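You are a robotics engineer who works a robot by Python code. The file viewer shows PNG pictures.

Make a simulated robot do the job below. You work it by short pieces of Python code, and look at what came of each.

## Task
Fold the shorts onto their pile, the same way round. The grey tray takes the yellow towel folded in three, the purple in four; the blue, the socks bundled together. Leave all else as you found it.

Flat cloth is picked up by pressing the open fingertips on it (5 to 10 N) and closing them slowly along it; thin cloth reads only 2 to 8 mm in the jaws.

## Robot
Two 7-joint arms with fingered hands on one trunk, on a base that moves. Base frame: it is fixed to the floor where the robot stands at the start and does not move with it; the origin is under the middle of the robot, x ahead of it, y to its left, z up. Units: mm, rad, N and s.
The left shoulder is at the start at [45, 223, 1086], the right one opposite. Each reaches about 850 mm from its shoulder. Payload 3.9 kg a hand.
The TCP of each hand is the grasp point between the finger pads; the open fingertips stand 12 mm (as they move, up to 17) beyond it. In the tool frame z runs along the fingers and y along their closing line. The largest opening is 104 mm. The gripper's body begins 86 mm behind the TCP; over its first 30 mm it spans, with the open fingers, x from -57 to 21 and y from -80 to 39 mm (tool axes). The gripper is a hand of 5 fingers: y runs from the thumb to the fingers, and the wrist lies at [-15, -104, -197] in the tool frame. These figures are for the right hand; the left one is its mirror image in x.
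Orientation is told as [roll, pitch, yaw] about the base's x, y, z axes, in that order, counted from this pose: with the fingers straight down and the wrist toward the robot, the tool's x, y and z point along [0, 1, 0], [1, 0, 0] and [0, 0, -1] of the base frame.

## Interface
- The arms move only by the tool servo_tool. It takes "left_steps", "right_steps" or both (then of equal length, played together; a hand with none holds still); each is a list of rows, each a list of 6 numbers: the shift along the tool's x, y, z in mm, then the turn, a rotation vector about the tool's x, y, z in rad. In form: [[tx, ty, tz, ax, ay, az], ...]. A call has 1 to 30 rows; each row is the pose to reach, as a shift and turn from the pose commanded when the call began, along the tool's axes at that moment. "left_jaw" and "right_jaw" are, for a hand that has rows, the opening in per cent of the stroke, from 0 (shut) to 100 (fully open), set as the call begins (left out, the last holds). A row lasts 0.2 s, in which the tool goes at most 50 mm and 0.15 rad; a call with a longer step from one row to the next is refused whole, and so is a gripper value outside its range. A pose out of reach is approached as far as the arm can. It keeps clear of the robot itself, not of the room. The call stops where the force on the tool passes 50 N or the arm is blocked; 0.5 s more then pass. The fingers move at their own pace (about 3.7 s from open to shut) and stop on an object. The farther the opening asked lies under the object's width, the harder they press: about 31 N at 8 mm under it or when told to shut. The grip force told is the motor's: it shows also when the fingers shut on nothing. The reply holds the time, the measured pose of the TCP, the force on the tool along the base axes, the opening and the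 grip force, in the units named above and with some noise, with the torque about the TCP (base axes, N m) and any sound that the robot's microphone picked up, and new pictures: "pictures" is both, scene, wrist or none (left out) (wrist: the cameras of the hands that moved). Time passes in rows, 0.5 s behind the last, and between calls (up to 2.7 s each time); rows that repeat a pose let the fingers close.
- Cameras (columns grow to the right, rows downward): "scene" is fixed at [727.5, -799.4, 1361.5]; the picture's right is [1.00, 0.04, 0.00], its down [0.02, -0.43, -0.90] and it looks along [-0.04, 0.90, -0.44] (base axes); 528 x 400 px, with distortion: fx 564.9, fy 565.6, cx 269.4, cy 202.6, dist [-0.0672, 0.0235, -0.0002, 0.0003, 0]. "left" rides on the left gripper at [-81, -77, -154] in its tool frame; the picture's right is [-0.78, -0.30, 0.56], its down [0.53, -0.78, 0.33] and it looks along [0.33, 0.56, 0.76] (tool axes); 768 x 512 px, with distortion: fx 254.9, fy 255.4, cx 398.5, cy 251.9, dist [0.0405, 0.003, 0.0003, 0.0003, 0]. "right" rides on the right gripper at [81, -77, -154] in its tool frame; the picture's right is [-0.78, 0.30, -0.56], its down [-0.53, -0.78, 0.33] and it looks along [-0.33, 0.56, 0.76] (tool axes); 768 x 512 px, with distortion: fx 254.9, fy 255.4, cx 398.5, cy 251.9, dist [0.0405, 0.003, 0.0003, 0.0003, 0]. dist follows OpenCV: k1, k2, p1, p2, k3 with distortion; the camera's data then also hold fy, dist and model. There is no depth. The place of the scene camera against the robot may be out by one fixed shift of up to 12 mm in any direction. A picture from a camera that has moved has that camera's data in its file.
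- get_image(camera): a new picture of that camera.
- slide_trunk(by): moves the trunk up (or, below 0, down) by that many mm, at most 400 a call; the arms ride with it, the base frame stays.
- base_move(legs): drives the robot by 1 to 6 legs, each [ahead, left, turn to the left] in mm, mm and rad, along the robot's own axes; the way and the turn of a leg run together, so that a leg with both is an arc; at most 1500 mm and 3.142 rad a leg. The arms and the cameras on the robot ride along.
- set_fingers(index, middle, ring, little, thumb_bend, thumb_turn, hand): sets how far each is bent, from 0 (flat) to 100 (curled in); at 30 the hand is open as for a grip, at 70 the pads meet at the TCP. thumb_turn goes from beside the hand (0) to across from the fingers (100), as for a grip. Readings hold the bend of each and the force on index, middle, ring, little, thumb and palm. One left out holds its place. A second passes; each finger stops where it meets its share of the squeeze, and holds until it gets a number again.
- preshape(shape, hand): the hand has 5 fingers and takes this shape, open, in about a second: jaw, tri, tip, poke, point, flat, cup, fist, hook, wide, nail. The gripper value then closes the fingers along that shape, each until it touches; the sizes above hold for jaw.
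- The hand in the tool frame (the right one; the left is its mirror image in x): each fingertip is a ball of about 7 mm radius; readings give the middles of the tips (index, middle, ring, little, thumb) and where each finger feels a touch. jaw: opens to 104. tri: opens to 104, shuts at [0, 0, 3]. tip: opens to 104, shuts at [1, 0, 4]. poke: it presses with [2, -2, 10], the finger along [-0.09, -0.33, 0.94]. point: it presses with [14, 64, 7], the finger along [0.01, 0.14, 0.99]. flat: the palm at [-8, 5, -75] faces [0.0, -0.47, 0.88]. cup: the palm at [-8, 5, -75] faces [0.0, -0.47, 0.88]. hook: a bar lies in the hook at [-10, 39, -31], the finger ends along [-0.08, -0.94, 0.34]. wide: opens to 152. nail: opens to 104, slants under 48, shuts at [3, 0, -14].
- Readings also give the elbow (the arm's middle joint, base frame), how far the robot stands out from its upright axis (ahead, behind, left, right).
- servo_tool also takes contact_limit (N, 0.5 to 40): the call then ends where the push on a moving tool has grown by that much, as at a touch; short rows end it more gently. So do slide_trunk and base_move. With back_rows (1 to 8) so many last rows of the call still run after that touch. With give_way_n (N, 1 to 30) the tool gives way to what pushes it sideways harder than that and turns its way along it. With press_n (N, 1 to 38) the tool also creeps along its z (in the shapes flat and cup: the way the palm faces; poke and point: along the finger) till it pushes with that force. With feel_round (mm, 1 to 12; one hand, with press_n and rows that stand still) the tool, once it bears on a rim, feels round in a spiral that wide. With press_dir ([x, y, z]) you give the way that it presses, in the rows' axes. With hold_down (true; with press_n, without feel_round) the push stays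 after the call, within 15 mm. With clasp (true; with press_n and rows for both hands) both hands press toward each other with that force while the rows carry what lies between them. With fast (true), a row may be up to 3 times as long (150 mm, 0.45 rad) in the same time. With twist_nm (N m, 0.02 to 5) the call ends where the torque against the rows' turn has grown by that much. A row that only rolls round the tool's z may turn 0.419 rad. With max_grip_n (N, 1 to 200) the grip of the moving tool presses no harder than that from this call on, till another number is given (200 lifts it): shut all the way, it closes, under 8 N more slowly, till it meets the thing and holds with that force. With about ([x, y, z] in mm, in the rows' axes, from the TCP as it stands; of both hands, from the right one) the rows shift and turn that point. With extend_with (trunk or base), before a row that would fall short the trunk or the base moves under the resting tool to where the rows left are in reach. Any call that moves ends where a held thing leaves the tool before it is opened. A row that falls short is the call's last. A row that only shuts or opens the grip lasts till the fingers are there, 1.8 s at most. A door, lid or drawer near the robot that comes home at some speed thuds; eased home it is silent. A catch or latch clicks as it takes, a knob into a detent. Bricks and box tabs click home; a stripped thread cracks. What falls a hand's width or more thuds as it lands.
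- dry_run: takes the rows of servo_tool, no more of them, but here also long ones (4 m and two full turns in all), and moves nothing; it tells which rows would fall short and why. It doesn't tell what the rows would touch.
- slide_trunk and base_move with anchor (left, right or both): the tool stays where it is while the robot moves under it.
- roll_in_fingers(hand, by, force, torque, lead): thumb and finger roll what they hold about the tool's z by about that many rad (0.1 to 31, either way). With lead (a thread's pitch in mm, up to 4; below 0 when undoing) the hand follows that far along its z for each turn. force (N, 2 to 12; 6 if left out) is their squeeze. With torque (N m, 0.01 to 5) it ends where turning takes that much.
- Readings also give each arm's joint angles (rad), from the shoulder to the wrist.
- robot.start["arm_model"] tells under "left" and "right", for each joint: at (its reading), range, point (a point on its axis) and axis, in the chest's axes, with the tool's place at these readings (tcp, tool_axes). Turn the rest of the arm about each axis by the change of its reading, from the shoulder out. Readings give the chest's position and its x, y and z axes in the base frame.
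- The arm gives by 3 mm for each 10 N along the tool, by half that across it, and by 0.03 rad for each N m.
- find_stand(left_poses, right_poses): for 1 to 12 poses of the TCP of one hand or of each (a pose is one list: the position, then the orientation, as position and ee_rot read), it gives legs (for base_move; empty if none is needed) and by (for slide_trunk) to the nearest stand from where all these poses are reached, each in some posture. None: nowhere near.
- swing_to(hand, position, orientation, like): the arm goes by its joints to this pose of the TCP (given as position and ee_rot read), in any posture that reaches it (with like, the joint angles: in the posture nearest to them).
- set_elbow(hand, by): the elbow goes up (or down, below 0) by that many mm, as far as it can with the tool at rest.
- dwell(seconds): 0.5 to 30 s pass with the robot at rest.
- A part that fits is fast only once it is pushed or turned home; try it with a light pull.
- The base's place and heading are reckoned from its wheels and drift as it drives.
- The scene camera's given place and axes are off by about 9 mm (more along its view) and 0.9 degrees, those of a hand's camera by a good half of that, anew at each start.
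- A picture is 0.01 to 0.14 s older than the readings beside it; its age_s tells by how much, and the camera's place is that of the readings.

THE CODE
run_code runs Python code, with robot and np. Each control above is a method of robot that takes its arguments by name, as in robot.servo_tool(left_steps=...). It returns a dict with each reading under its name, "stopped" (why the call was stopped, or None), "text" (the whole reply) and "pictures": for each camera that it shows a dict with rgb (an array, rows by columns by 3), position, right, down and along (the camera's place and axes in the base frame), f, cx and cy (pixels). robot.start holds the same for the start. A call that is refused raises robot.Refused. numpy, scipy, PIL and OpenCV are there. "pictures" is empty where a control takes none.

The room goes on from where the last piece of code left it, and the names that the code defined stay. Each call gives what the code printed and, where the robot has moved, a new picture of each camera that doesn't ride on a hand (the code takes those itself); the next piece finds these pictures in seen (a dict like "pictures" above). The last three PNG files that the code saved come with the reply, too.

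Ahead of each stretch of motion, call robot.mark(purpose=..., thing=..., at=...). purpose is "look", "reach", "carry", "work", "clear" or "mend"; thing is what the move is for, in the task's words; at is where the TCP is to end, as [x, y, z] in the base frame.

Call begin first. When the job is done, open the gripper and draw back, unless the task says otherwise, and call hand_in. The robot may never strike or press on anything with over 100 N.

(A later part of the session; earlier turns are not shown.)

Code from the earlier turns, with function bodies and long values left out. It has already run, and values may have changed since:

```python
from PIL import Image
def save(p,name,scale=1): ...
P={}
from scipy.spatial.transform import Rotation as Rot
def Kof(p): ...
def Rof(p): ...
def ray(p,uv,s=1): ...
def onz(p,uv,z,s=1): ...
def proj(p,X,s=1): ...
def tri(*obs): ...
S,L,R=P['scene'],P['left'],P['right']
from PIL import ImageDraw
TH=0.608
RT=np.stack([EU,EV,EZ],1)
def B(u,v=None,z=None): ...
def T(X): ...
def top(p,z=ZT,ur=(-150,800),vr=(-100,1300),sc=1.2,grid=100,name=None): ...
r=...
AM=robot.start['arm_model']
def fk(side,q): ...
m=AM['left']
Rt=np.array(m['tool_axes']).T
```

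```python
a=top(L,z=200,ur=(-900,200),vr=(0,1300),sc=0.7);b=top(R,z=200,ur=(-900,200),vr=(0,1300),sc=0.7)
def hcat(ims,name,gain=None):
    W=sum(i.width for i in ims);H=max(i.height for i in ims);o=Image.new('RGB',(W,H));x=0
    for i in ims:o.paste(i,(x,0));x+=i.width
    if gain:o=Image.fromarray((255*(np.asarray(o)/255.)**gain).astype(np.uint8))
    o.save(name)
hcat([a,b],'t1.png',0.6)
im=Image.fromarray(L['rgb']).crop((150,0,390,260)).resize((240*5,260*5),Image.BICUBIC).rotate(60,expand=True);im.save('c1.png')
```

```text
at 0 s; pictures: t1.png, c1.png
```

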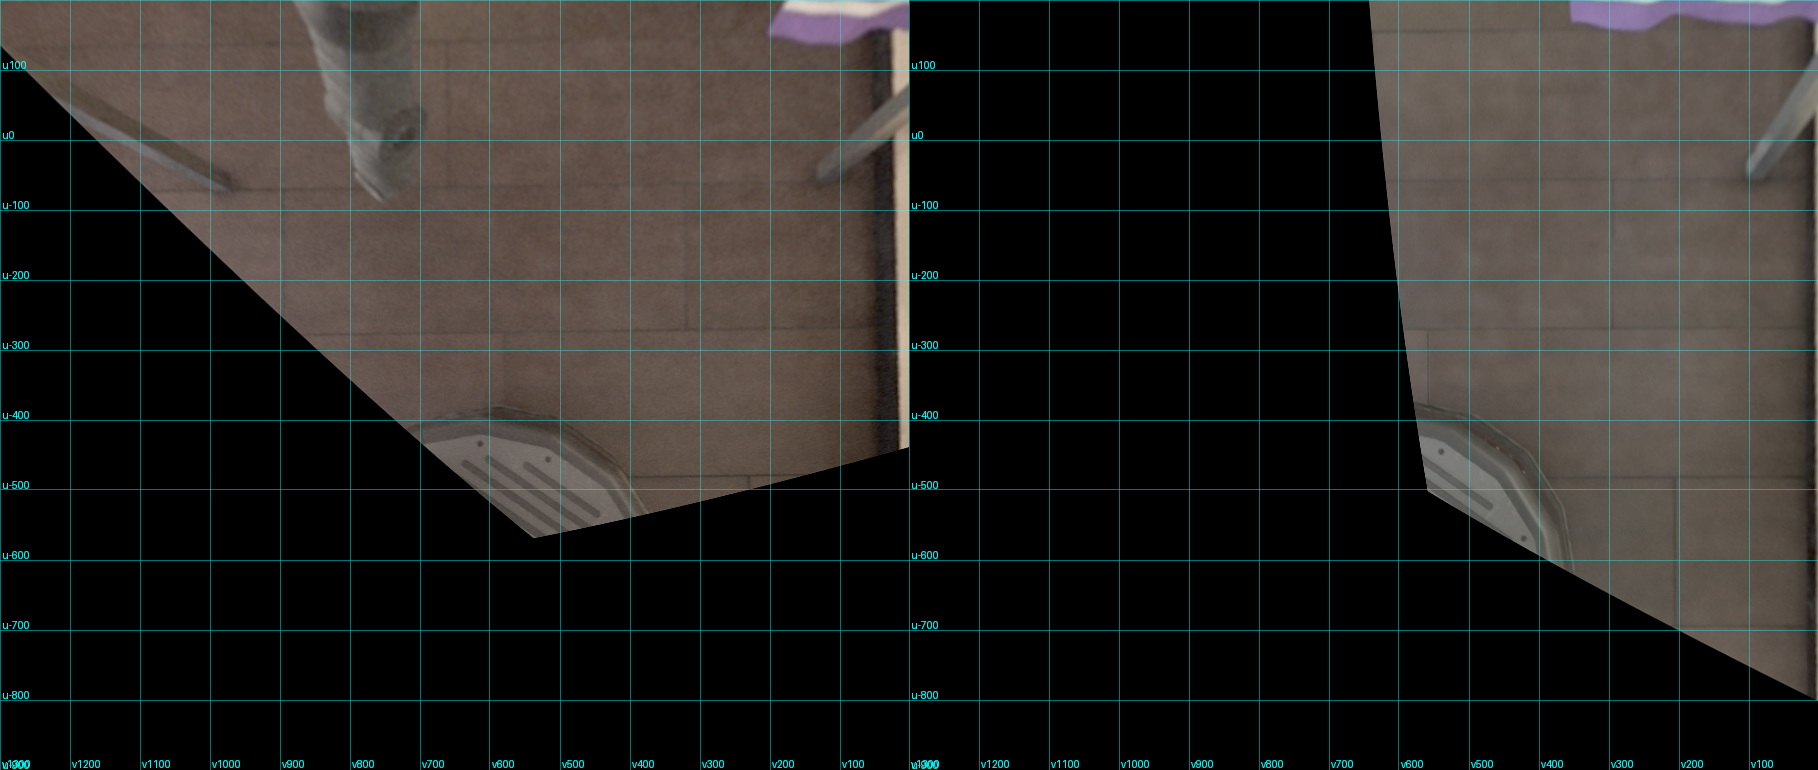

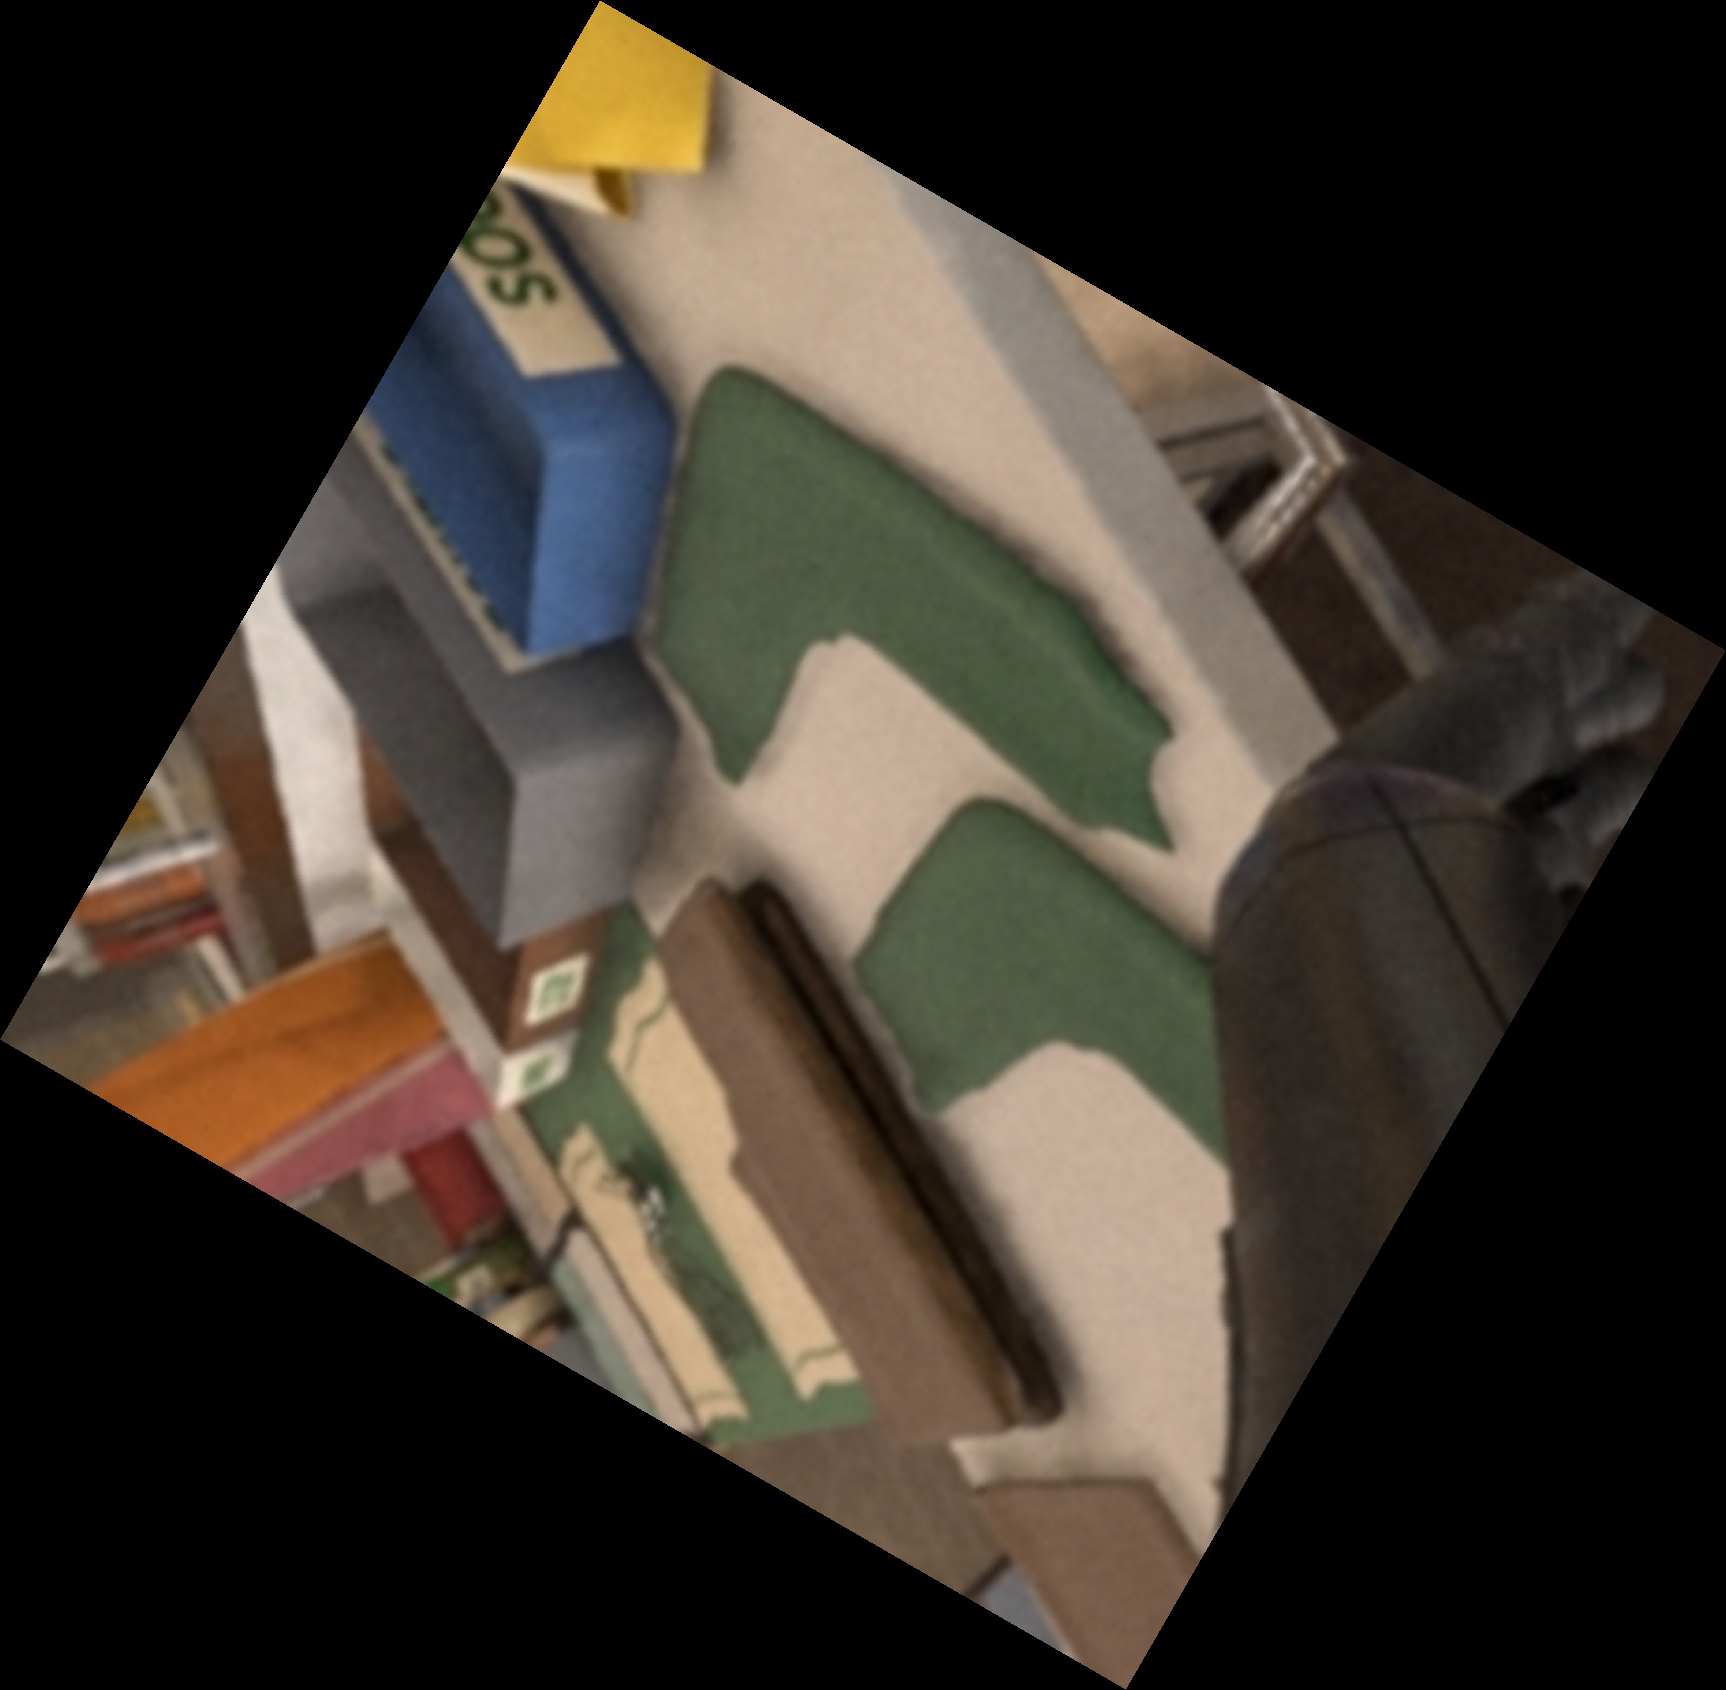

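```python
from scipy.spatial.transform import Slerp
from scipy.interpolate import PchipInterpolator
R0=np.array([[0,1,0],[1,0,0],[0,0,-1.]]).T
def Rrpy(rpy): return Rot.from_euler('xyz',rpy).as_matrix()@R0
def ori(yaw=0,pitch=0,roll=0):
    "degrees; yaw from the table's u axis, pitch>0 tilts the fingers forward, roll>0 tilts them to the left"
    return Rrpy([np.radians(roll),-np.radians(pitch),TH+np.radians(yaw)])
def rpy(Rm): return Rot.from_matrix(Rm@R0.T).as_euler('xyz')
ST=dict(robot.start)
def upd(r):
    for k,v in r.items():
        if k not in('pictures',): ST[k]=v
    return r
def pose(h): return np.array(ST[h+'_position'],float),Rrpy(ST[h+'_ee_rot'])
def rep(r=None,hs=('left','right')):
    if r is not None and r.get('stopped'): print('STOPPED:',r['stopped'])
    for h in hs:
        p,Rm=pose(h);e=np.degrees(rpy(Rm)-[0,0,TH])*[1,-1,1]
        print(h,'T',T(p).round(1),'yaw/pitch/roll',e[::-1].round(1),'F',(np.array(ST[h+'_wrist_force'])@RT).round(1),'gap',ST[h+'_finger_gap'],'grip',ST[h+'_gripper_force'],'ff',ST[h+'_finger forces'],'elb',T(ST[h+'_elbow']).round())
    x,y,a=ST['robot x, y, heading'];print('t',ST['time_s'],'base',T([x,y,0])[:2].round(),round(np.degrees(a-TH),1),'chest',T(ST['chest position']).round(),ST['trunk travel left (down, up)'])
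def plan(ways,step=40,rstep=0.12,n=None,hold=0,ease=True):
    "ways: {hand:[(table xyz or None, R or None),...]}, equally many way points per hand; smooth path through them"
    K={}
    for h,w in ways.items():
        p,Rm=pose(h);ps=[p];Rs=[Rm]
        for q,o in w:
            ps.append(ps[-1] if q is None else B(q));Rs.append(Rs[-1] if o is None else o)
        K[h]=(np.array(ps),Rot.from_matrix(np.array(Rs)))
    d=np.max([np.maximum(np.linalg.norm(np.diff(ps,axis=0),axis=1)/step,(Rs[:-1].inv()*Rs[1:]).magnitude()/rstep) for ps,Rs in K.values()],0)+1e-3
    s=np.r_[0,np.cumsum(d)]
    N=n or int(np.ceil(s[-1]))+(2 if ease and s[-1]>2 else 0)
    while True:
        w=np.ones(N)
        if ease and N>3: w[0]=w[-1]=0.45
        t=np.cumsum(w)/w.sum()*s[-1];t=np.minimum(t,s[-1])
        out={};ok=True
        for h,(ps,Rs) in K.items():
            Pp=PchipInterpolator(s,ps)(t);Rr=Slerp(s,Rs)(t)
            if np.linalg.norm(np.diff(np.vstack([ps[0],Pp]),axis=0),axis=1).max()>49: ok=False
            out[h]=[(Pp[i],Rr[i].as_matrix()) for i in range(N)]+[(Pp[-1],Rr[-1].as_matrix())]*hold
        if ok: return out
        N+=1
def rows(h,ps):
    p,Rm=pose(h)
    return [[*map(float,Rm.T@(q-p)),*map(float,Rot.from_matrix(Rm.T@o).as_rotvec())] for q,o in ps]
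def dry(ways,**k):
    pl=plan(ways,**k);N=len(next(iter(pl.values())));idx=np.unique(np.linspace(0,N-1,min(N,30)).round().astype(int))
    r=robot.dry_run(**{h+'_steps':rows(h,[pl[h][i] for i in idx]) for h in pl})
    print(N,'rows:','\n'.join(l for l in r['text'].split('\n') if 'fingertips at' not in l));return r
def go(ways,step=40,rstep=0.12,n=None,hold=0,ease=True,quiet=False,**kw):
    pl=plan(ways,step,rstep,n,hold,ease);N=len(next(iter(pl.values())))
    nc=int(np.ceil(N/30));sz=int(np.ceil(N/nc))
    for i in range(0,N,sz):
        r=upd(robot.servo_tool(**{h+'_steps':rows(h,pl[h][i:i+sz]) for h in pl},**kw))
        if r['stopped']: break
    if not quiet: rep(r,tuple(ways))
    for l in r['text'].split('\n'):
        if ':' not in l or any(w in l for w in('short','sound','hear')): print('  >',l)
    return r
def mark(p,t,at): robot.mark(purpose=p,thing=t,at=[float(x) for x in B(at)])
def leg_to(u,v,hd=0):
    x,y,a=ST['robot x, y, heading'];d=B(u,v,0)[:2]-[x,y];th=TH+np.radians(hd)-a
    c,s=np.cos(a),np.sin(a);d=np.array([c*d[0]+s*d[1],-s*d[0]+c*d[1]])
    if abs(th)>1e-4:
        V=np.array([[np.sin(th),-(1-np.cos(th))],[1-np.cos(th),np.sin(th)]])/th;d=np.linalg.solve(V,d)
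    return [float(d[0]),float(d[1]),float(th)]
def snap(cs=('scene','left','right')):
    global S,L,R
    for c in cs: P[c]=robot.get_image(camera=c)['pictures'][c]
    S,L,R=P['scene'],P['left'],P['right'];HIST.append(dict(P))
HIST=[dict(P)]
I0=Rrpy([0,0,0])
w={'left':[(T([470,230,1010]),I0)],'right':[(T([500,-200,1010]),I0)]}
dry(w)
mark('reach','shorts',(240,700,1010))
go(w)
lg=leg_to(-270,880);print(lg)
r=upd(robot.base_move(legs=[lg]));rep(r);print(r['text'])
snap();save(S,'s.png',3);save(L,'l.png',2);save(R,'r.png',2)
```

```text
8 rows: every row is in reach
left T [-125.8  534.2 1010.9] yaw/pitch/roll [-34.7  -0.1   0. ] F [ 0.1 -0.1  0.1] gap 103.7 grip 0.0 ff [0.1, 0.1, 0.1, 0.0, 0.0, 0.0] elb [-163.  858. 1045.]
right T [-346.4  164.8 1011.4] yaw/pitch/roll [-34.8  -0.1   0. ] F [ 0.1 -0.1 -0.2] gap 103.7 grip 0.1 ff [0.1, 0.0, 0.1, 0.1, 0.1, 0.0] elb [-666.   85. 1052.]
t 2.9 base [-641.  613.] -34.9 chest [-635.  609. 1090.] [-207.0, 185.0]
[278.100475837134, 371.77952700379404, 0.609]
left T [ 188.  1124.2 1012.1] yaw/pitch/roll [1.3 0.  0.1] F [ 0.1 -0.3  0.4] gap 103.7 grip 0.0 ff [0.1, 0.0, 0.0, 0.1, 0.0, 0.0] elb [ -31. 1366. 1045.]
right T [ 227.8  695.4 1011.5] yaw/pitch/roll [ 1.1 -0.1  0.1] F [-0.1 -0.   0. ] gap 103.7 grip 0.0 ff [0.1, 0.0, 0.0, 0.1, 0.0, 0.0] elb [  17.  444. 1051.]
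t 5.7 base [-276.  883.] 1.2 chest [-268.  885. 1090.] [-207.0, 185.0]
time_s: 5.7
left_position: [389.1, 893.1, 1012.1]
left_ee_rot: [0.002, 0.0, 0.63]
left_wrist_force: [0.3, -0.2, 0.4]
left_moment: [0.01, 0.06, 0.02]
left_finger_gap: 103.7
left_gripper_force: 0.0
left_shape: jaw
left_bend: [30.0, 30.0, 30.0, 30.0, 30.0, 97.0]
left_finger forces: [0.1, 0.0, 0.0, 0.1, 0.0, 0.0]
left_fingertips: [[-5.4, 57.3, 3.0], [11.0, 59.3, 4.0], [28.5, 60.2, -0.7], [42.9, 57.7, -18.9], [-1.0, -59.4, 2.3]]
left_joint angles: [1.433, 0.915, -0.792, 2.131, 1.131, -1.82, 0.951]
left_elbow: [71.0, 966.0, 1045.0]
right_position: [666.8, 563.9, 1011.5]
right_ee_rot: [0.002, 0.002, 0.628]
right_wrist_force: [-0.1, -0.1, 0.0]
right_moment: [0.02, -0.01, -0.01]
right_finger_gap: 103.7
right_gripper_force: 0.0
right_shape: jaw
right_bend: [30.0, 30.0, 30.0, 30.0, 30.0, 97.0]
right_finger forces: [0.1, 0.0, 0.0, 0.1, 0.0, 0.0]
right_fingertips: [[5.3, 58.4, 3.1], [-10.3, 59.0, 3.9], [-27.5, 58.5, -0.3], [-42.5, 57.4, -19.2], [-0.3, -58.4, 1.7]]
right_joint angles: [1.496, 0.806, -0.887, 2.023, 1.073, -1.801, 0.962]
right_elbow: [637.0, 237.0, 1051.0]
trunk travel left (down, up): [-207.0, 185.0]
robot x, y, heading: [146.3, 430.2, 0.629]
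stands out: [570.0, 410.0, 550.0, 530.0]
chest position: [151.8, 436.5, 1090.1]
chest axes: [[0.8016, 0.585, -0.1235], [-0.5894, 0.8079, 0.0012], [0.1005, 0.0718, 0.9923]]
at 6 s; pictures: scene, s.png, l.png, r.png
```

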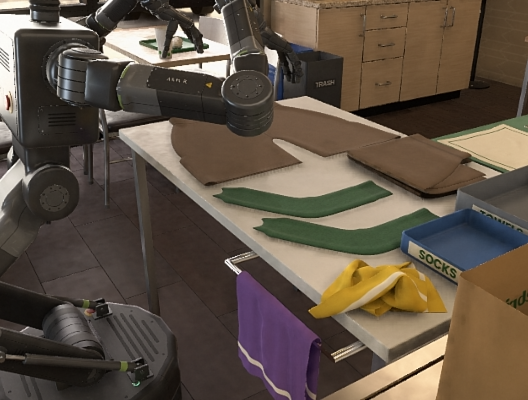

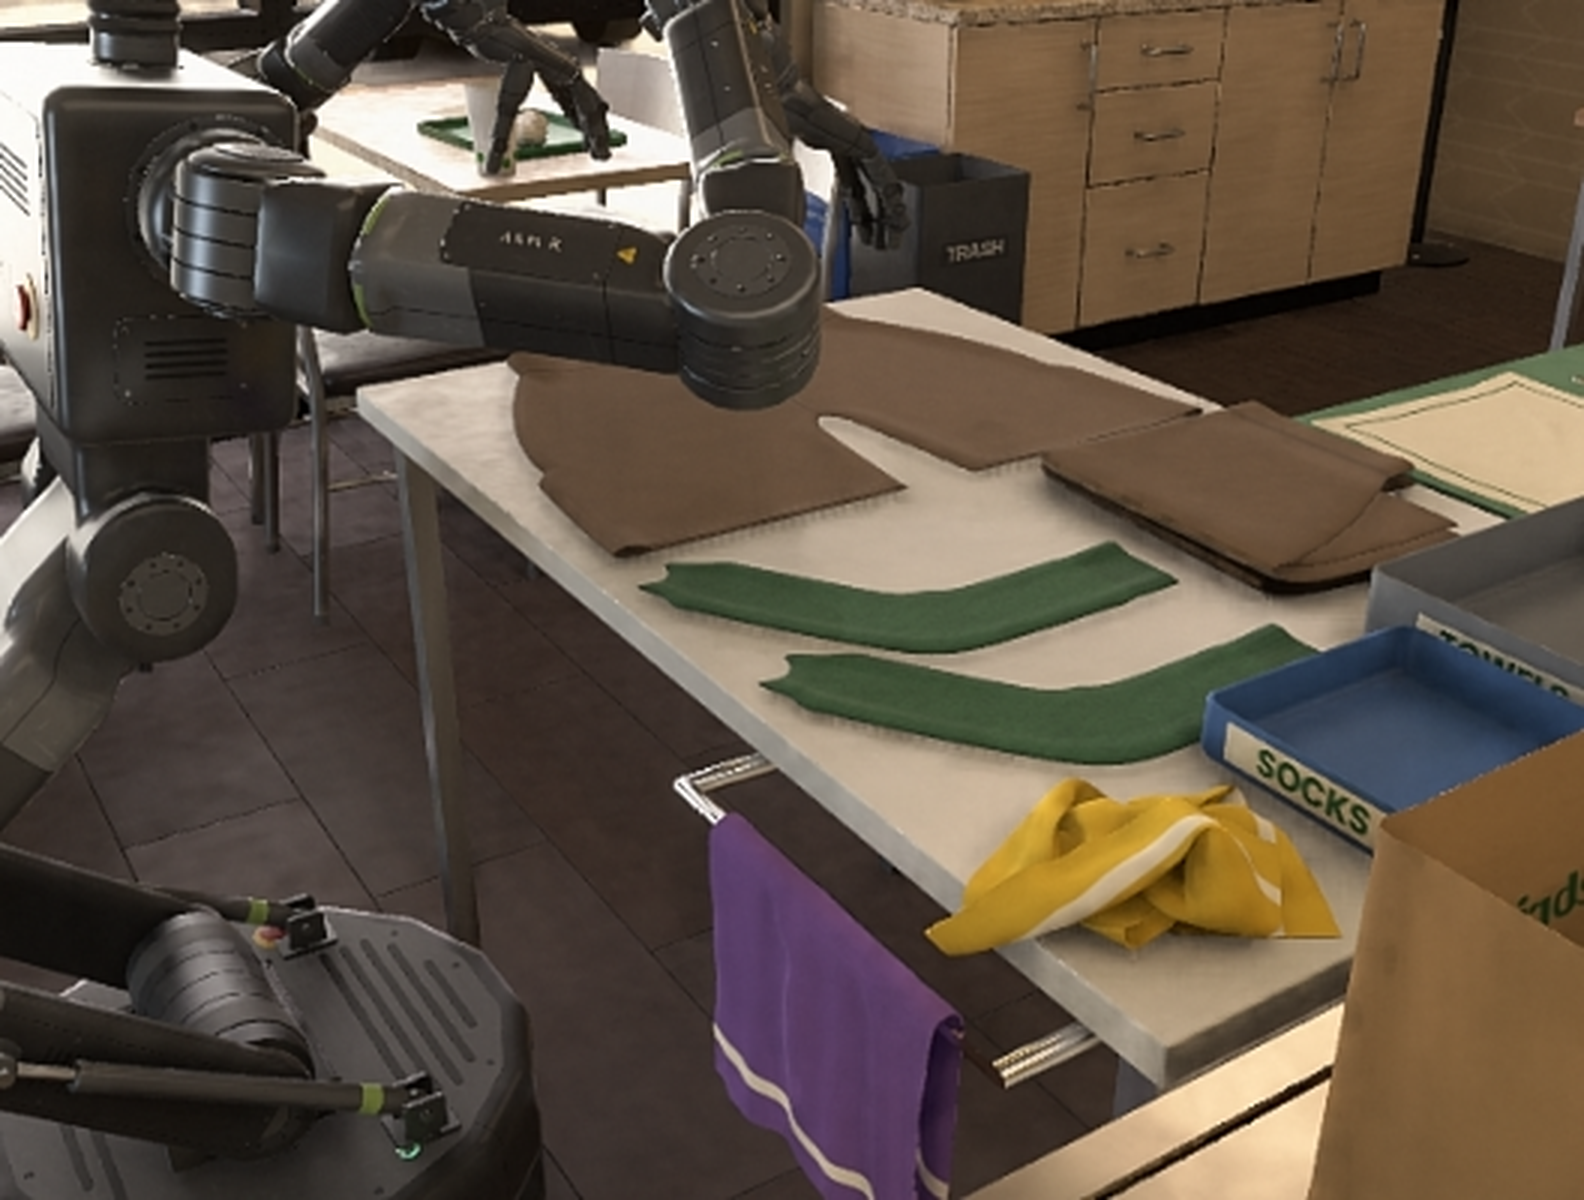

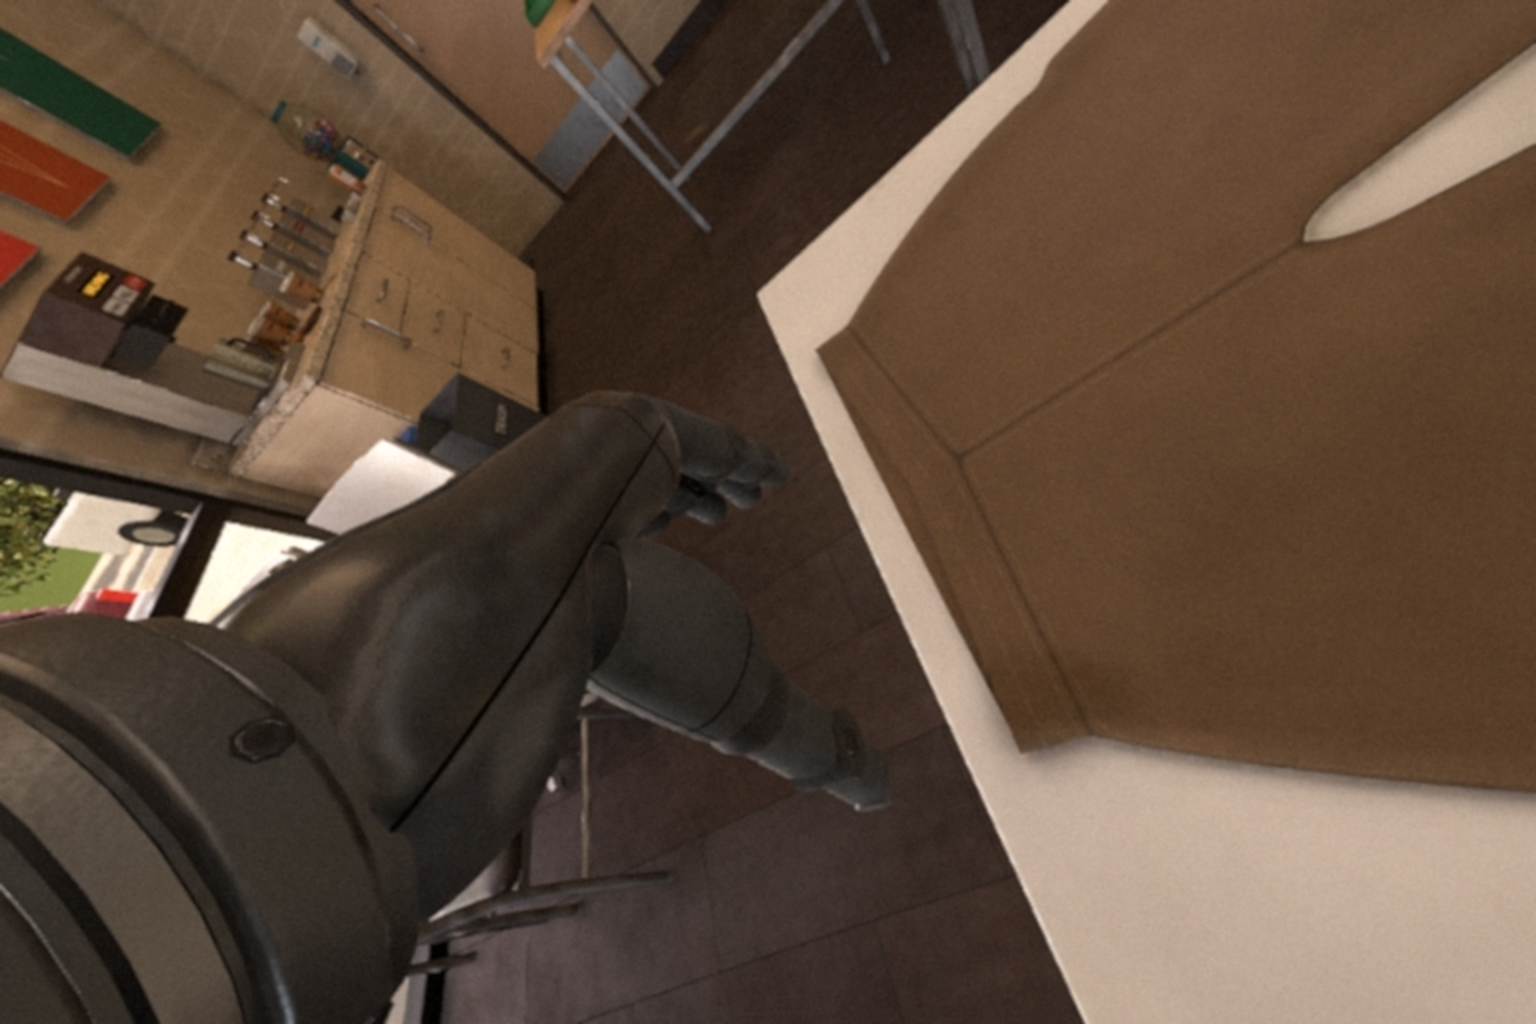

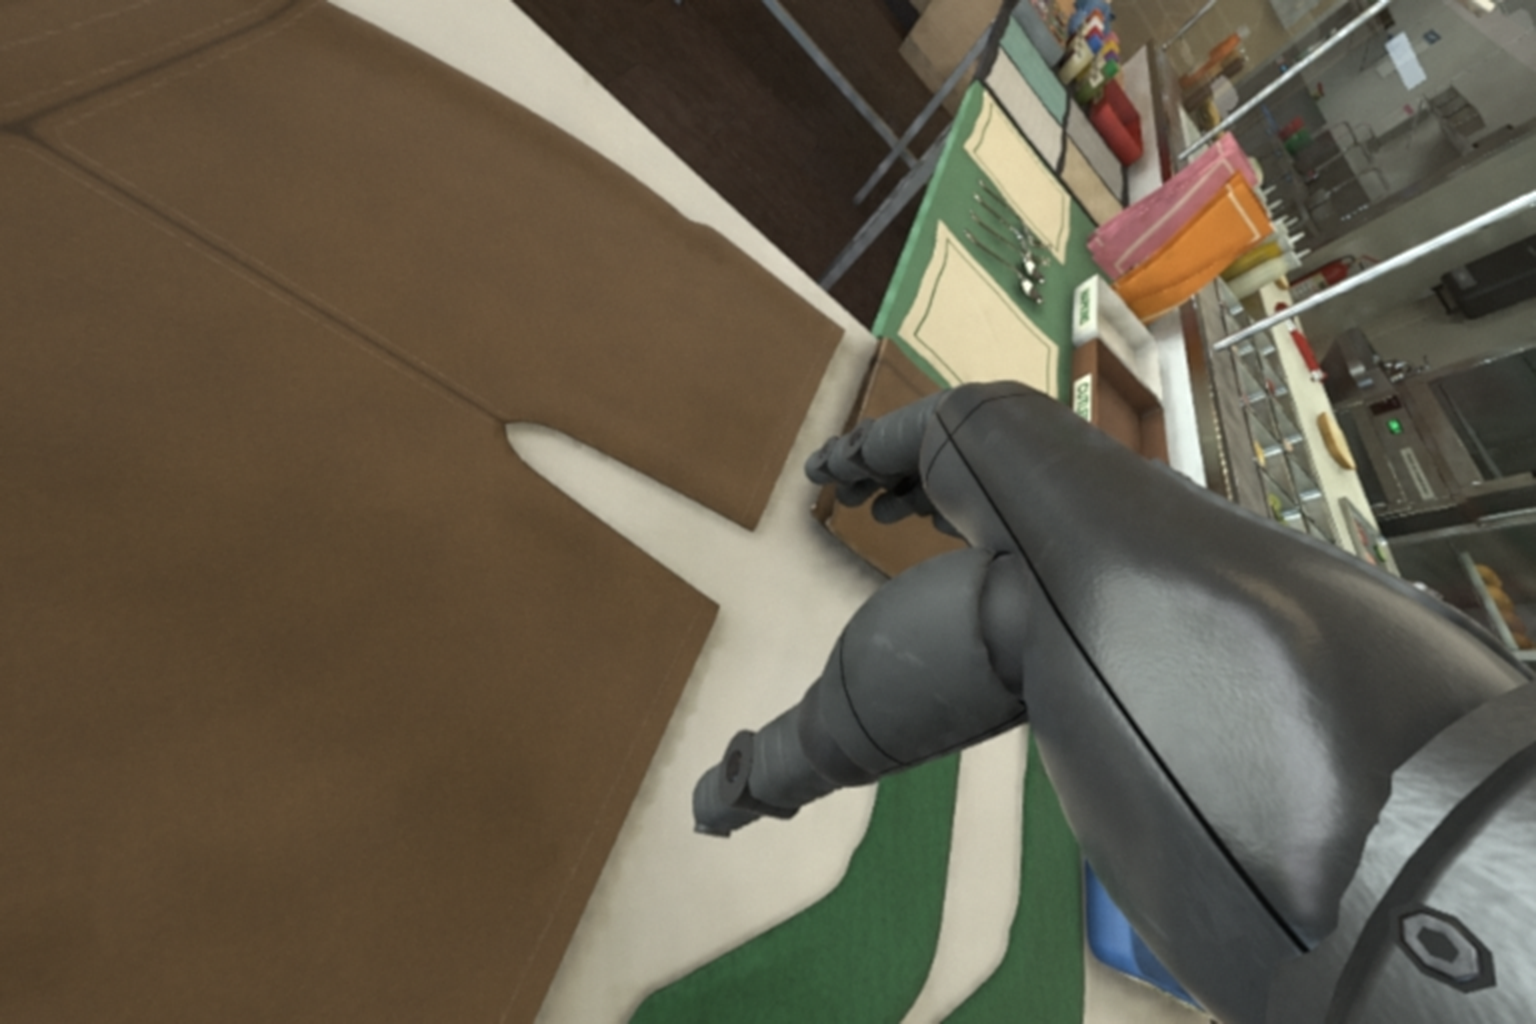

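```python
def onv(p,uv,v,s=1):
    o,d=ray(p,uv,s);o=T(o);d=d@RT;return o+d*(v-o[1])/d[1]
def onu(p,uv,u,s=1):
    o,d=ray(p,uv,s);o=T(o);d=d@RT;return o+d*(u-o[0])/d[0]
for v in (883-60,883-100,883-130):
    print(v,'disc c',onv(S,(160,595),v,3).round(),'disc front',onv(S,(237,580),v,3).round(),'chest low front',onv(S,(295,420),v,3).round(),'chest top front',onv(S,(295,100),v,3).round(),'chest back',onv(S,(50,420),v,3).round())
def tt(*o):
    X,e=tri(*o);return T(X).round(1),e
print('crotch',tt((L,(1304,240),2),(R,(505,424),2)),tt((L,(1304,240),2),(R,(505,424),2),(S,(818,420),3)))
print('waist c',tt((L,(960,460),2),(R,(20,130),2)))
print('notch',tt((L,(1046,68),2),(R,(697,223),2)))
print('hem far',tt((R,(844,330),2),(S,(1201,409),3)),'hem in',tt((R,(754,531),2),(S,(973,469),3)),tt((R,(719,605),2),(S,(906,487),3)))
print('tab corner',tt((L,(757,294),2),(S,(918,288),3)))
print('waist',tt((L,(817,350),2),(S,(822,305),3)),tt((L,(1023,752),2),(S,(508,357),3)))
a=top(L,z=808,ur=(-50,780),vr=(500,1300),sc=1.1);b=top(R,z=808,ur=(-50,780),vr=(300,1200),sc=1.1)
hcat([a,b],'t1.png',0.8)
```

```text
823 disc c [-291.  823.  796.] disc front [-230.  823.  794.] chest low front [-167.  823.  917.] chest top front [-136.  823. 1161.] chest back [-346.  823.  952.]
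783 disc c [-298.  783.  814.] disc front [-239.  783.  812.] chest low front [-177.  783.  931.] chest top front [-147.  783. 1167.] chest back [-351.  783.  965.]
753 disc c [-303.  753.  827.] disc front [-245.  753.  825.] chest low front [-185.  753.  941.] chest top front [-156.  753. 1172.] chest back [-354.  753.  974.]
crotch (array([317.8, 842.6, 820.8]), [0.0, 0.0]) (array([325.3, 839.4, 815.2]), [3.6, 6.2, 8.6])
waist c (array([ 312.3, 1061.7,  824.5]), [2.4, 2.4])
notch (array([598.2, 838. , 824.8]), [1.6, 1.6])
hem far (array([653.4, 653.8, 817.2]), [6.6, 6.6]) hem in (array([367.9, 650.3, 815.2]), [8.9, 8.9]) (array([296.2, 651.4, 814.5]), [8.1, 8.1])
tab corner (array([ 677.8, 1162.5,  811.4]), [12.9, 12.9])
waist (array([ 512. , 1120.5,  827.5]), [11.5, 11.5]) (array([ 129.1, 1110.2,  842.7]), [3.5, 3.5])
at 6 s; pictures: t1.png
```

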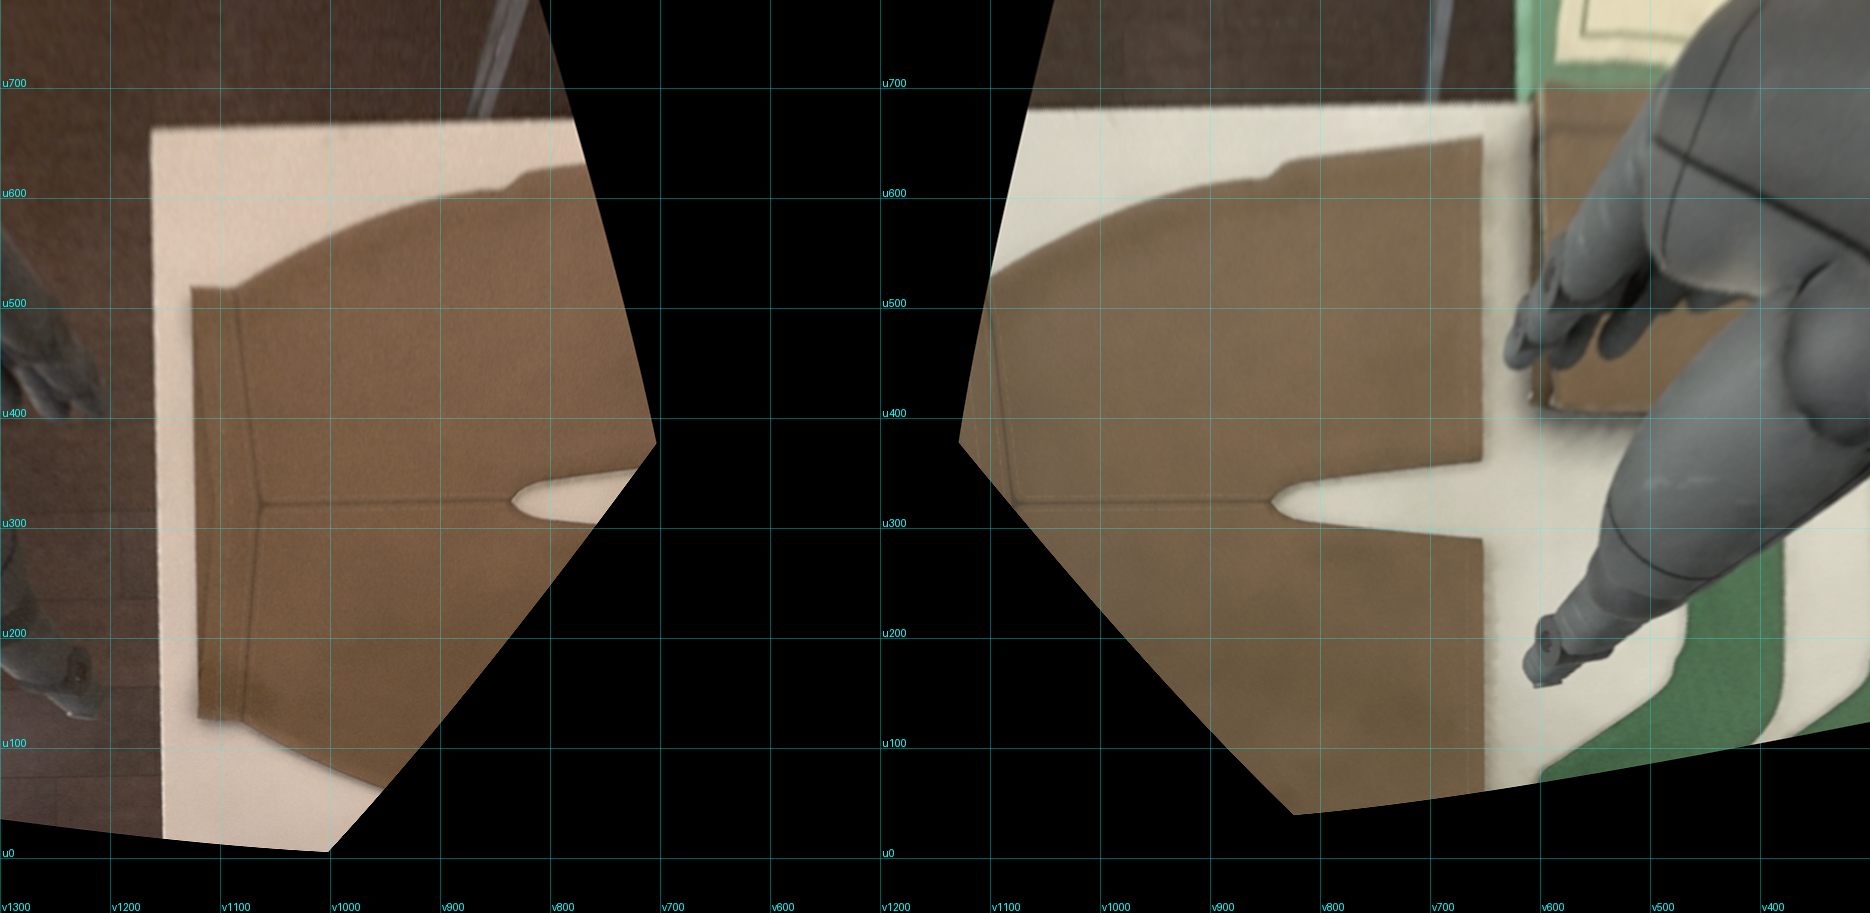

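```python
from scipy.optimize import least_squares
def tipsB(st,h):
    p=np.array(st[h+'_position']);Rm=Rrpy(st[h+'_ee_rot']);return p+np.array(st[h+'_fingertips'])@Rm.T
def corr(p,x,dr=None):
    Rc=Rof(p).T;Rn=Rc@Rot.from_rotvec(x[3:6]).as_matrix();pos=np.array(p['position'])+Rc@x[:3]
    if dr is not None:
        c=dr[3];Rz=Rot.from_rotvec([0,0,dr[2]]).as_matrix();pos=Rz@(pos-c)+c+[dr[0],dr[1],0];Rn=Rz@Rn
    q=dict(p);q.update(position=pos,right=Rn[:,0],down=Rn[:,1],along=Rn[:,2]);return q
H0,H1=HIST[0],HIST[1]
views={'S':(H0['scene'],'scene',None,3),'L0':(H0['left'],'left',None,2),'R0':(H0['right'],'right',None,2),'L1':(H1['left'],'left',1,2),'R1':(H1['right'],'right',1,2)}
obs={
'c_near':{'S':(1166,1047),'R0':(879,187)},
'c_far':{'S':(918,288),'L1':(757,294)},
'railf':{'S':(679,785),'R0':(187,8),'L0':(765,343)},
'railn':{'S':(1003,1078),'R0':(818,256)},
'pf':{'S':(728,812),'R0':(384,72),'L0':(802,261)},
'yt':{'S':(926,933),'R0':(737,174)},
'st':{'S':(760,684),'L0':(601,367)},
'sc':{'S':(1272,625),'L0':(536,203)},
'sc2':{'S':(1113,543),'L0':(462,337)},
'crotch':{'S':(818,420),'L1':(1304,240),'R1':(505,424)},
'wc':{'L1':(960,460),'R1':(20,130)},
'notch':{'L1':(1046,68),'R1':(697,223)},
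'hemf':{'S':(1201,409),'R1':(844,330),'L0':(341,428)},
'hemi':{'S':(973,469),'R1':(754,531),'L0':(376,487)},
'hemi2':{'S':(906,487),'R1':(719,605)},
'wf':{'S':(822,305),'L1':(817,350)},
'wn':{'S':(508,357),'L1':(1023,752)},
'pile':{'S':(1254,401),'R1':(886,338)},
'mat':{'S':(1513,371),'R1':(941,221)},
'trash':{'S':(1030,173),'L1':(458,374)},
'cab':{'S':(957,8),'L1':(312,378)},
'leg':{'R0':(595,490),'L0':(1058,415)},
}
known=[(tipsB(robot.start,'right')[4],(200,928),None),(tipsB(robot.start,'left')[4],(291,695),None),(tipsB(ST,'left')[4],(495,163),1)]
c1=np.array([*ST['robot x, y, heading'][:2],0])
names=list(obs)
X0=np.array([tri(*[(views[k][0],uv,views[k][3]) for k,uv in obs[n].items()])[0] for n in names])
def unpack(x): return {'scene':x[0:6],'left':x[6:12],'right':x[12:18]},x[18:21],x[21:].reshape(-1,3)
def res(x,verbose=False):
    c,dr,X=unpack(x);V={k:corr(p,c[cam],None if st is None else (*dr,c1)) for k,(p,cam,st,s) in views.items()}
    r=[]
    for n,Xi in zip(names,X):
        e=[(proj(V[k],Xi,views[k][3])[0]-uv)/views[k][3] for k,uv in obs[n].items()]
        r+=list(np.ravel(e)/0.8)
        if verbose: print(n,T(Xi).round(1),np.round(np.ravel(e),1))
    for Xk,uv,st in known:
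        if st: Xk=Rot.from_rotvec([0,0,dr[2]]).apply(Xk-c1)+c1+[dr[0],dr[1],0]
        e=(proj(V['S'],Xk,3)[0]-uv)/3;r+=list(e/1.0)
        if verbose: print('known',e)
    z=dict(zip(names,X[:,2]))
    r+=[(z['c_near']-z['c_far'])/0.5,z['leg']/10,(z['hemi']-z['hemi2'])/1,(z['hemf']-z['hemi'])/3,(z['sc']-z['sc2'])/1,(z['sc']-z['c_near']-5)/3,(z['hemi']-z['c_near']-7)/4]
    r+=list(c['scene'][:3]/9)+list(c['scene'][3:]/0.011)
    for h in('left','right'): r+=list(c[h][:3]/3.5)+list(c[h][3:]/0.006)
    r+=[dr[0]/10,dr[1]/10,dr[2]/0.015]
    return np.array(r)
sol=least_squares(res,np.r_[np.zeros(21),X0.ravel()],loss='soft_l1',x_scale=np.r_[[5,5,5,.01,.01,.01]*3,5,5,.01,np.full(X0.size,5)])
res(sol.x,True);print(unpack(sol.x)[:2])
```

```text
c_near [ -0.8  -4.3 795.9] [ 0.3 -0.6 -0.1  0.7]
c_far [ 684.8 1164.6  795.9] [-0.1 -0.3  0.  -0.1]
railf [-67.6 378.2 767.9] [-0.1 -1.6  0.3 -0.1  0.3  0.6]
railn [-58.1  50.2 760.7] [-0.1  0.2  0.  -0.2]
pf [-63.8 320.9 772.8] [-0.1  0.5 -0.2  0.4 -1.6 -0.4]
yt [-45.1 137.7 788.6] [-0.3  1.3  0.1 -0.7]
st [ 29.6 436.7 807.2] [  0.2 -10.1   0.6   0.1]
sc [370.5 284.6 802.5] [ 0.1  0.4 -0.1  0.1]
sc2 [370.  457.1 802.4] [-0.   0.  -0.1 -0.1]
crotch [332.9 834.7 800.6] [ 0.5 -1.5  0.   0.3  0.1  0.2]
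wc [ 330.2 1063.3  800.4] [-0.4 -0.6 -0.2  0.4]
notch [615.4 831.7 810.5] [ 0.4  0.4  0.4 -0.5]
hemf [655.2 650.2 802.2] [ 0.4  0.4 -0.2  0.2 -0.3  0.2]
hemi [371.8 646.4 801.1] [-0.6  0.1  0.  -0.2  0.1 -0.4]
hemi2 [301.2 646.5 800.8] [ 0.  -0.5  0.   0.1]
wf [ 521.8 1124.6  808.5] [ 0. -0.  0.  0.]
wn [ 134.6 1118.3  815. ] [ 0.1 -0.  -0.   0. ]
pile [675.3 604.8 819.6] [-0.3  0.7  0.4 -0.3]
mat [1039.9  579.3  797.4] [ 0.1 -0.3 -0.2  0.2]
trash [1904.9 2433.   572.3] [ 0.1 -0.4  0.3  0.3]
cab [1906.7 2722.4  875.8] [ 0.   1.5 -0.5 -0.2]
leg [29.8 41.9 -7.3] [-2.3 -0.7  1.  -0.8]
known [0.583 0.253]
known [0.033 0.196]
known [-0.79   1.147]
({'scene': array([ 1.85 ,  2.191,  5.451, -0.011, -0.001, -0.005]), 'left': array([-0.452,  2.069,  5.432,  0.004, -0.006,  0.005]), 'right': array([ 1.145,  1.856, 17.845,  0.005, -0.006, -0.005])}, array([ 5.316, -0.659, -0.001]))
at 6 s; pictures: none, as the robot has not moved
```

```python
obs.pop('st');names=list(obs)
X0=np.array([tri(*[(views[k][0],uv,views[k][3]) for k,uv in obs[n].items()])[0] for n in names])
sol=least_squares(res,np.r_[np.zeros(21),X0.ravel()],x_scale=np.r_[[5,5,5,.01,.01,.01]*3,5,5,.01,np.full(X0.size,5)])
res(sol.x,True);CAL,DR,_=unpack(sol.x);print(CAL,DR)
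RAW=[]
def snap(cs=('scene','left','right')):
    global S,L,R
    raw={}
    for c in cs:
        raw[c]=robot.get_image(camera=c)['pictures'][c];P[c]=corr(raw[c],CAL[c])
    S,L,R=P['scene'],P['left'],P['right'];HIST.append(dict(P));RAW.append((raw,dict(ST)))
snap()
a=top(L,z=806,ur=(-50,780),vr=(600,1250),sc=1.0);b=top(R,z=806,ur=(-50,780),vr=(500,1150),sc=1.0);c=top(S,z=806,ur=(-50,780),vr=(600,1250),sc=1.0)
hcat([a,b,c],'t1.png',0.8)
top(corr(H0['scene'],CAL['scene']),z=803,name='t0.png')
for h in('left','right'):
    im=Image.fromarray(P[h]['rgb']).resize((1536,1024));d=ImageDraw.Draw(im)
    for q in proj(P[h],tipsB(ST,h),2): d.ellipse([q[0]-3,q[1]-3,q[0]+3,q[1]+3],fill='red')
    globals()['im_'+h]=im.crop((600,380,1000,900))
hcat([im_left,im_right],'c1.png',0.6)
```

```text
c_near [ -2.6  -4.7 800.3] [ 0.3 -0.5 -0.2  0.6]
c_far [ 682.1 1165.4  800.3] [-0.1 -0.6  0.1 -0.1]
railf [-67.1 379.4 769.8] [ 0.1 -2.   0.4  0.   0.5  0.9]
railn [-59.6  49.6 764.8] [-0.2  0.4  0.  -0.4]
pf [-64.1 321.5 775.2] [-0.1  0.2 -0.2  0.6 -1.1 -0.5]
yt [-46.5 137.4 792.7] [-0.5  1.   0.1 -0.8]
sc [368.5 285.2 806.9] [0.1 0.3 0.  0.2]
sc2 [367.7 457.5 806.7] [-0.1 -0.2 -0.  -0.1]
crotch [331.2 834.9 801.9] [ 0.6 -1.   0.1  0.5  0.2  0.2]
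wc [ 328.1 1065.   802.5] [-0.4 -0.4 -0.2  0.3]
notch [615.  831.7 813.3] [ 0.4  0.4  0.4 -0.5]
hemf [652.1 649.8 806.8] [ 0.5  0.5 -0.3  0.3 -0.5  0.2]
hemi [369.  645.9 805.1] [-0.6 -0.  -0.1 -0.3  0.3 -0.5]
hemi2 [298.3 645.7 804.7] [-0.1 -0.6  0.1  0.1]
wf [ 520.4 1126.1  811.3] [ 0.1 -0.1  0.   0.1]
wn [ 132.3 1120.6  815.5] [-0.4  0.   0.  -0.1]
pile [671.4 604.7 825.2] [-0.3  0.5  0.4 -0.3]
mat [1034.3  579.3  804.2] [ 0.1 -0.2 -0.1  0.1]
trash [1887.3 2418.3  583.9] [ 0.2 -0.5  0.4  0.3]
cab [1878.2 2694.6  887.7] [-0.   1.3 -0.8 -0.4]
leg [ 32.3  35.4 -11.7] [-1.5 -1.   1.2 -1.1]
known [0.626 0.61 ]
known [0.253 0.373]
known [-0.38   1.362]
{'scene': array([-0.071,  1.507,  6.879, -0.01 , -0.   , -0.009]), 'left': array([-2.658,  4.039,  2.457,  0.008, -0.006,  0.005]), 'right': array([ 3.191,  3.016, 13.007,  0.005, -0.005, -0.004])} [ 4.433 -1.076  0.   ]
at 6 s; pictures: t1.png, t0.png, c1.png
```

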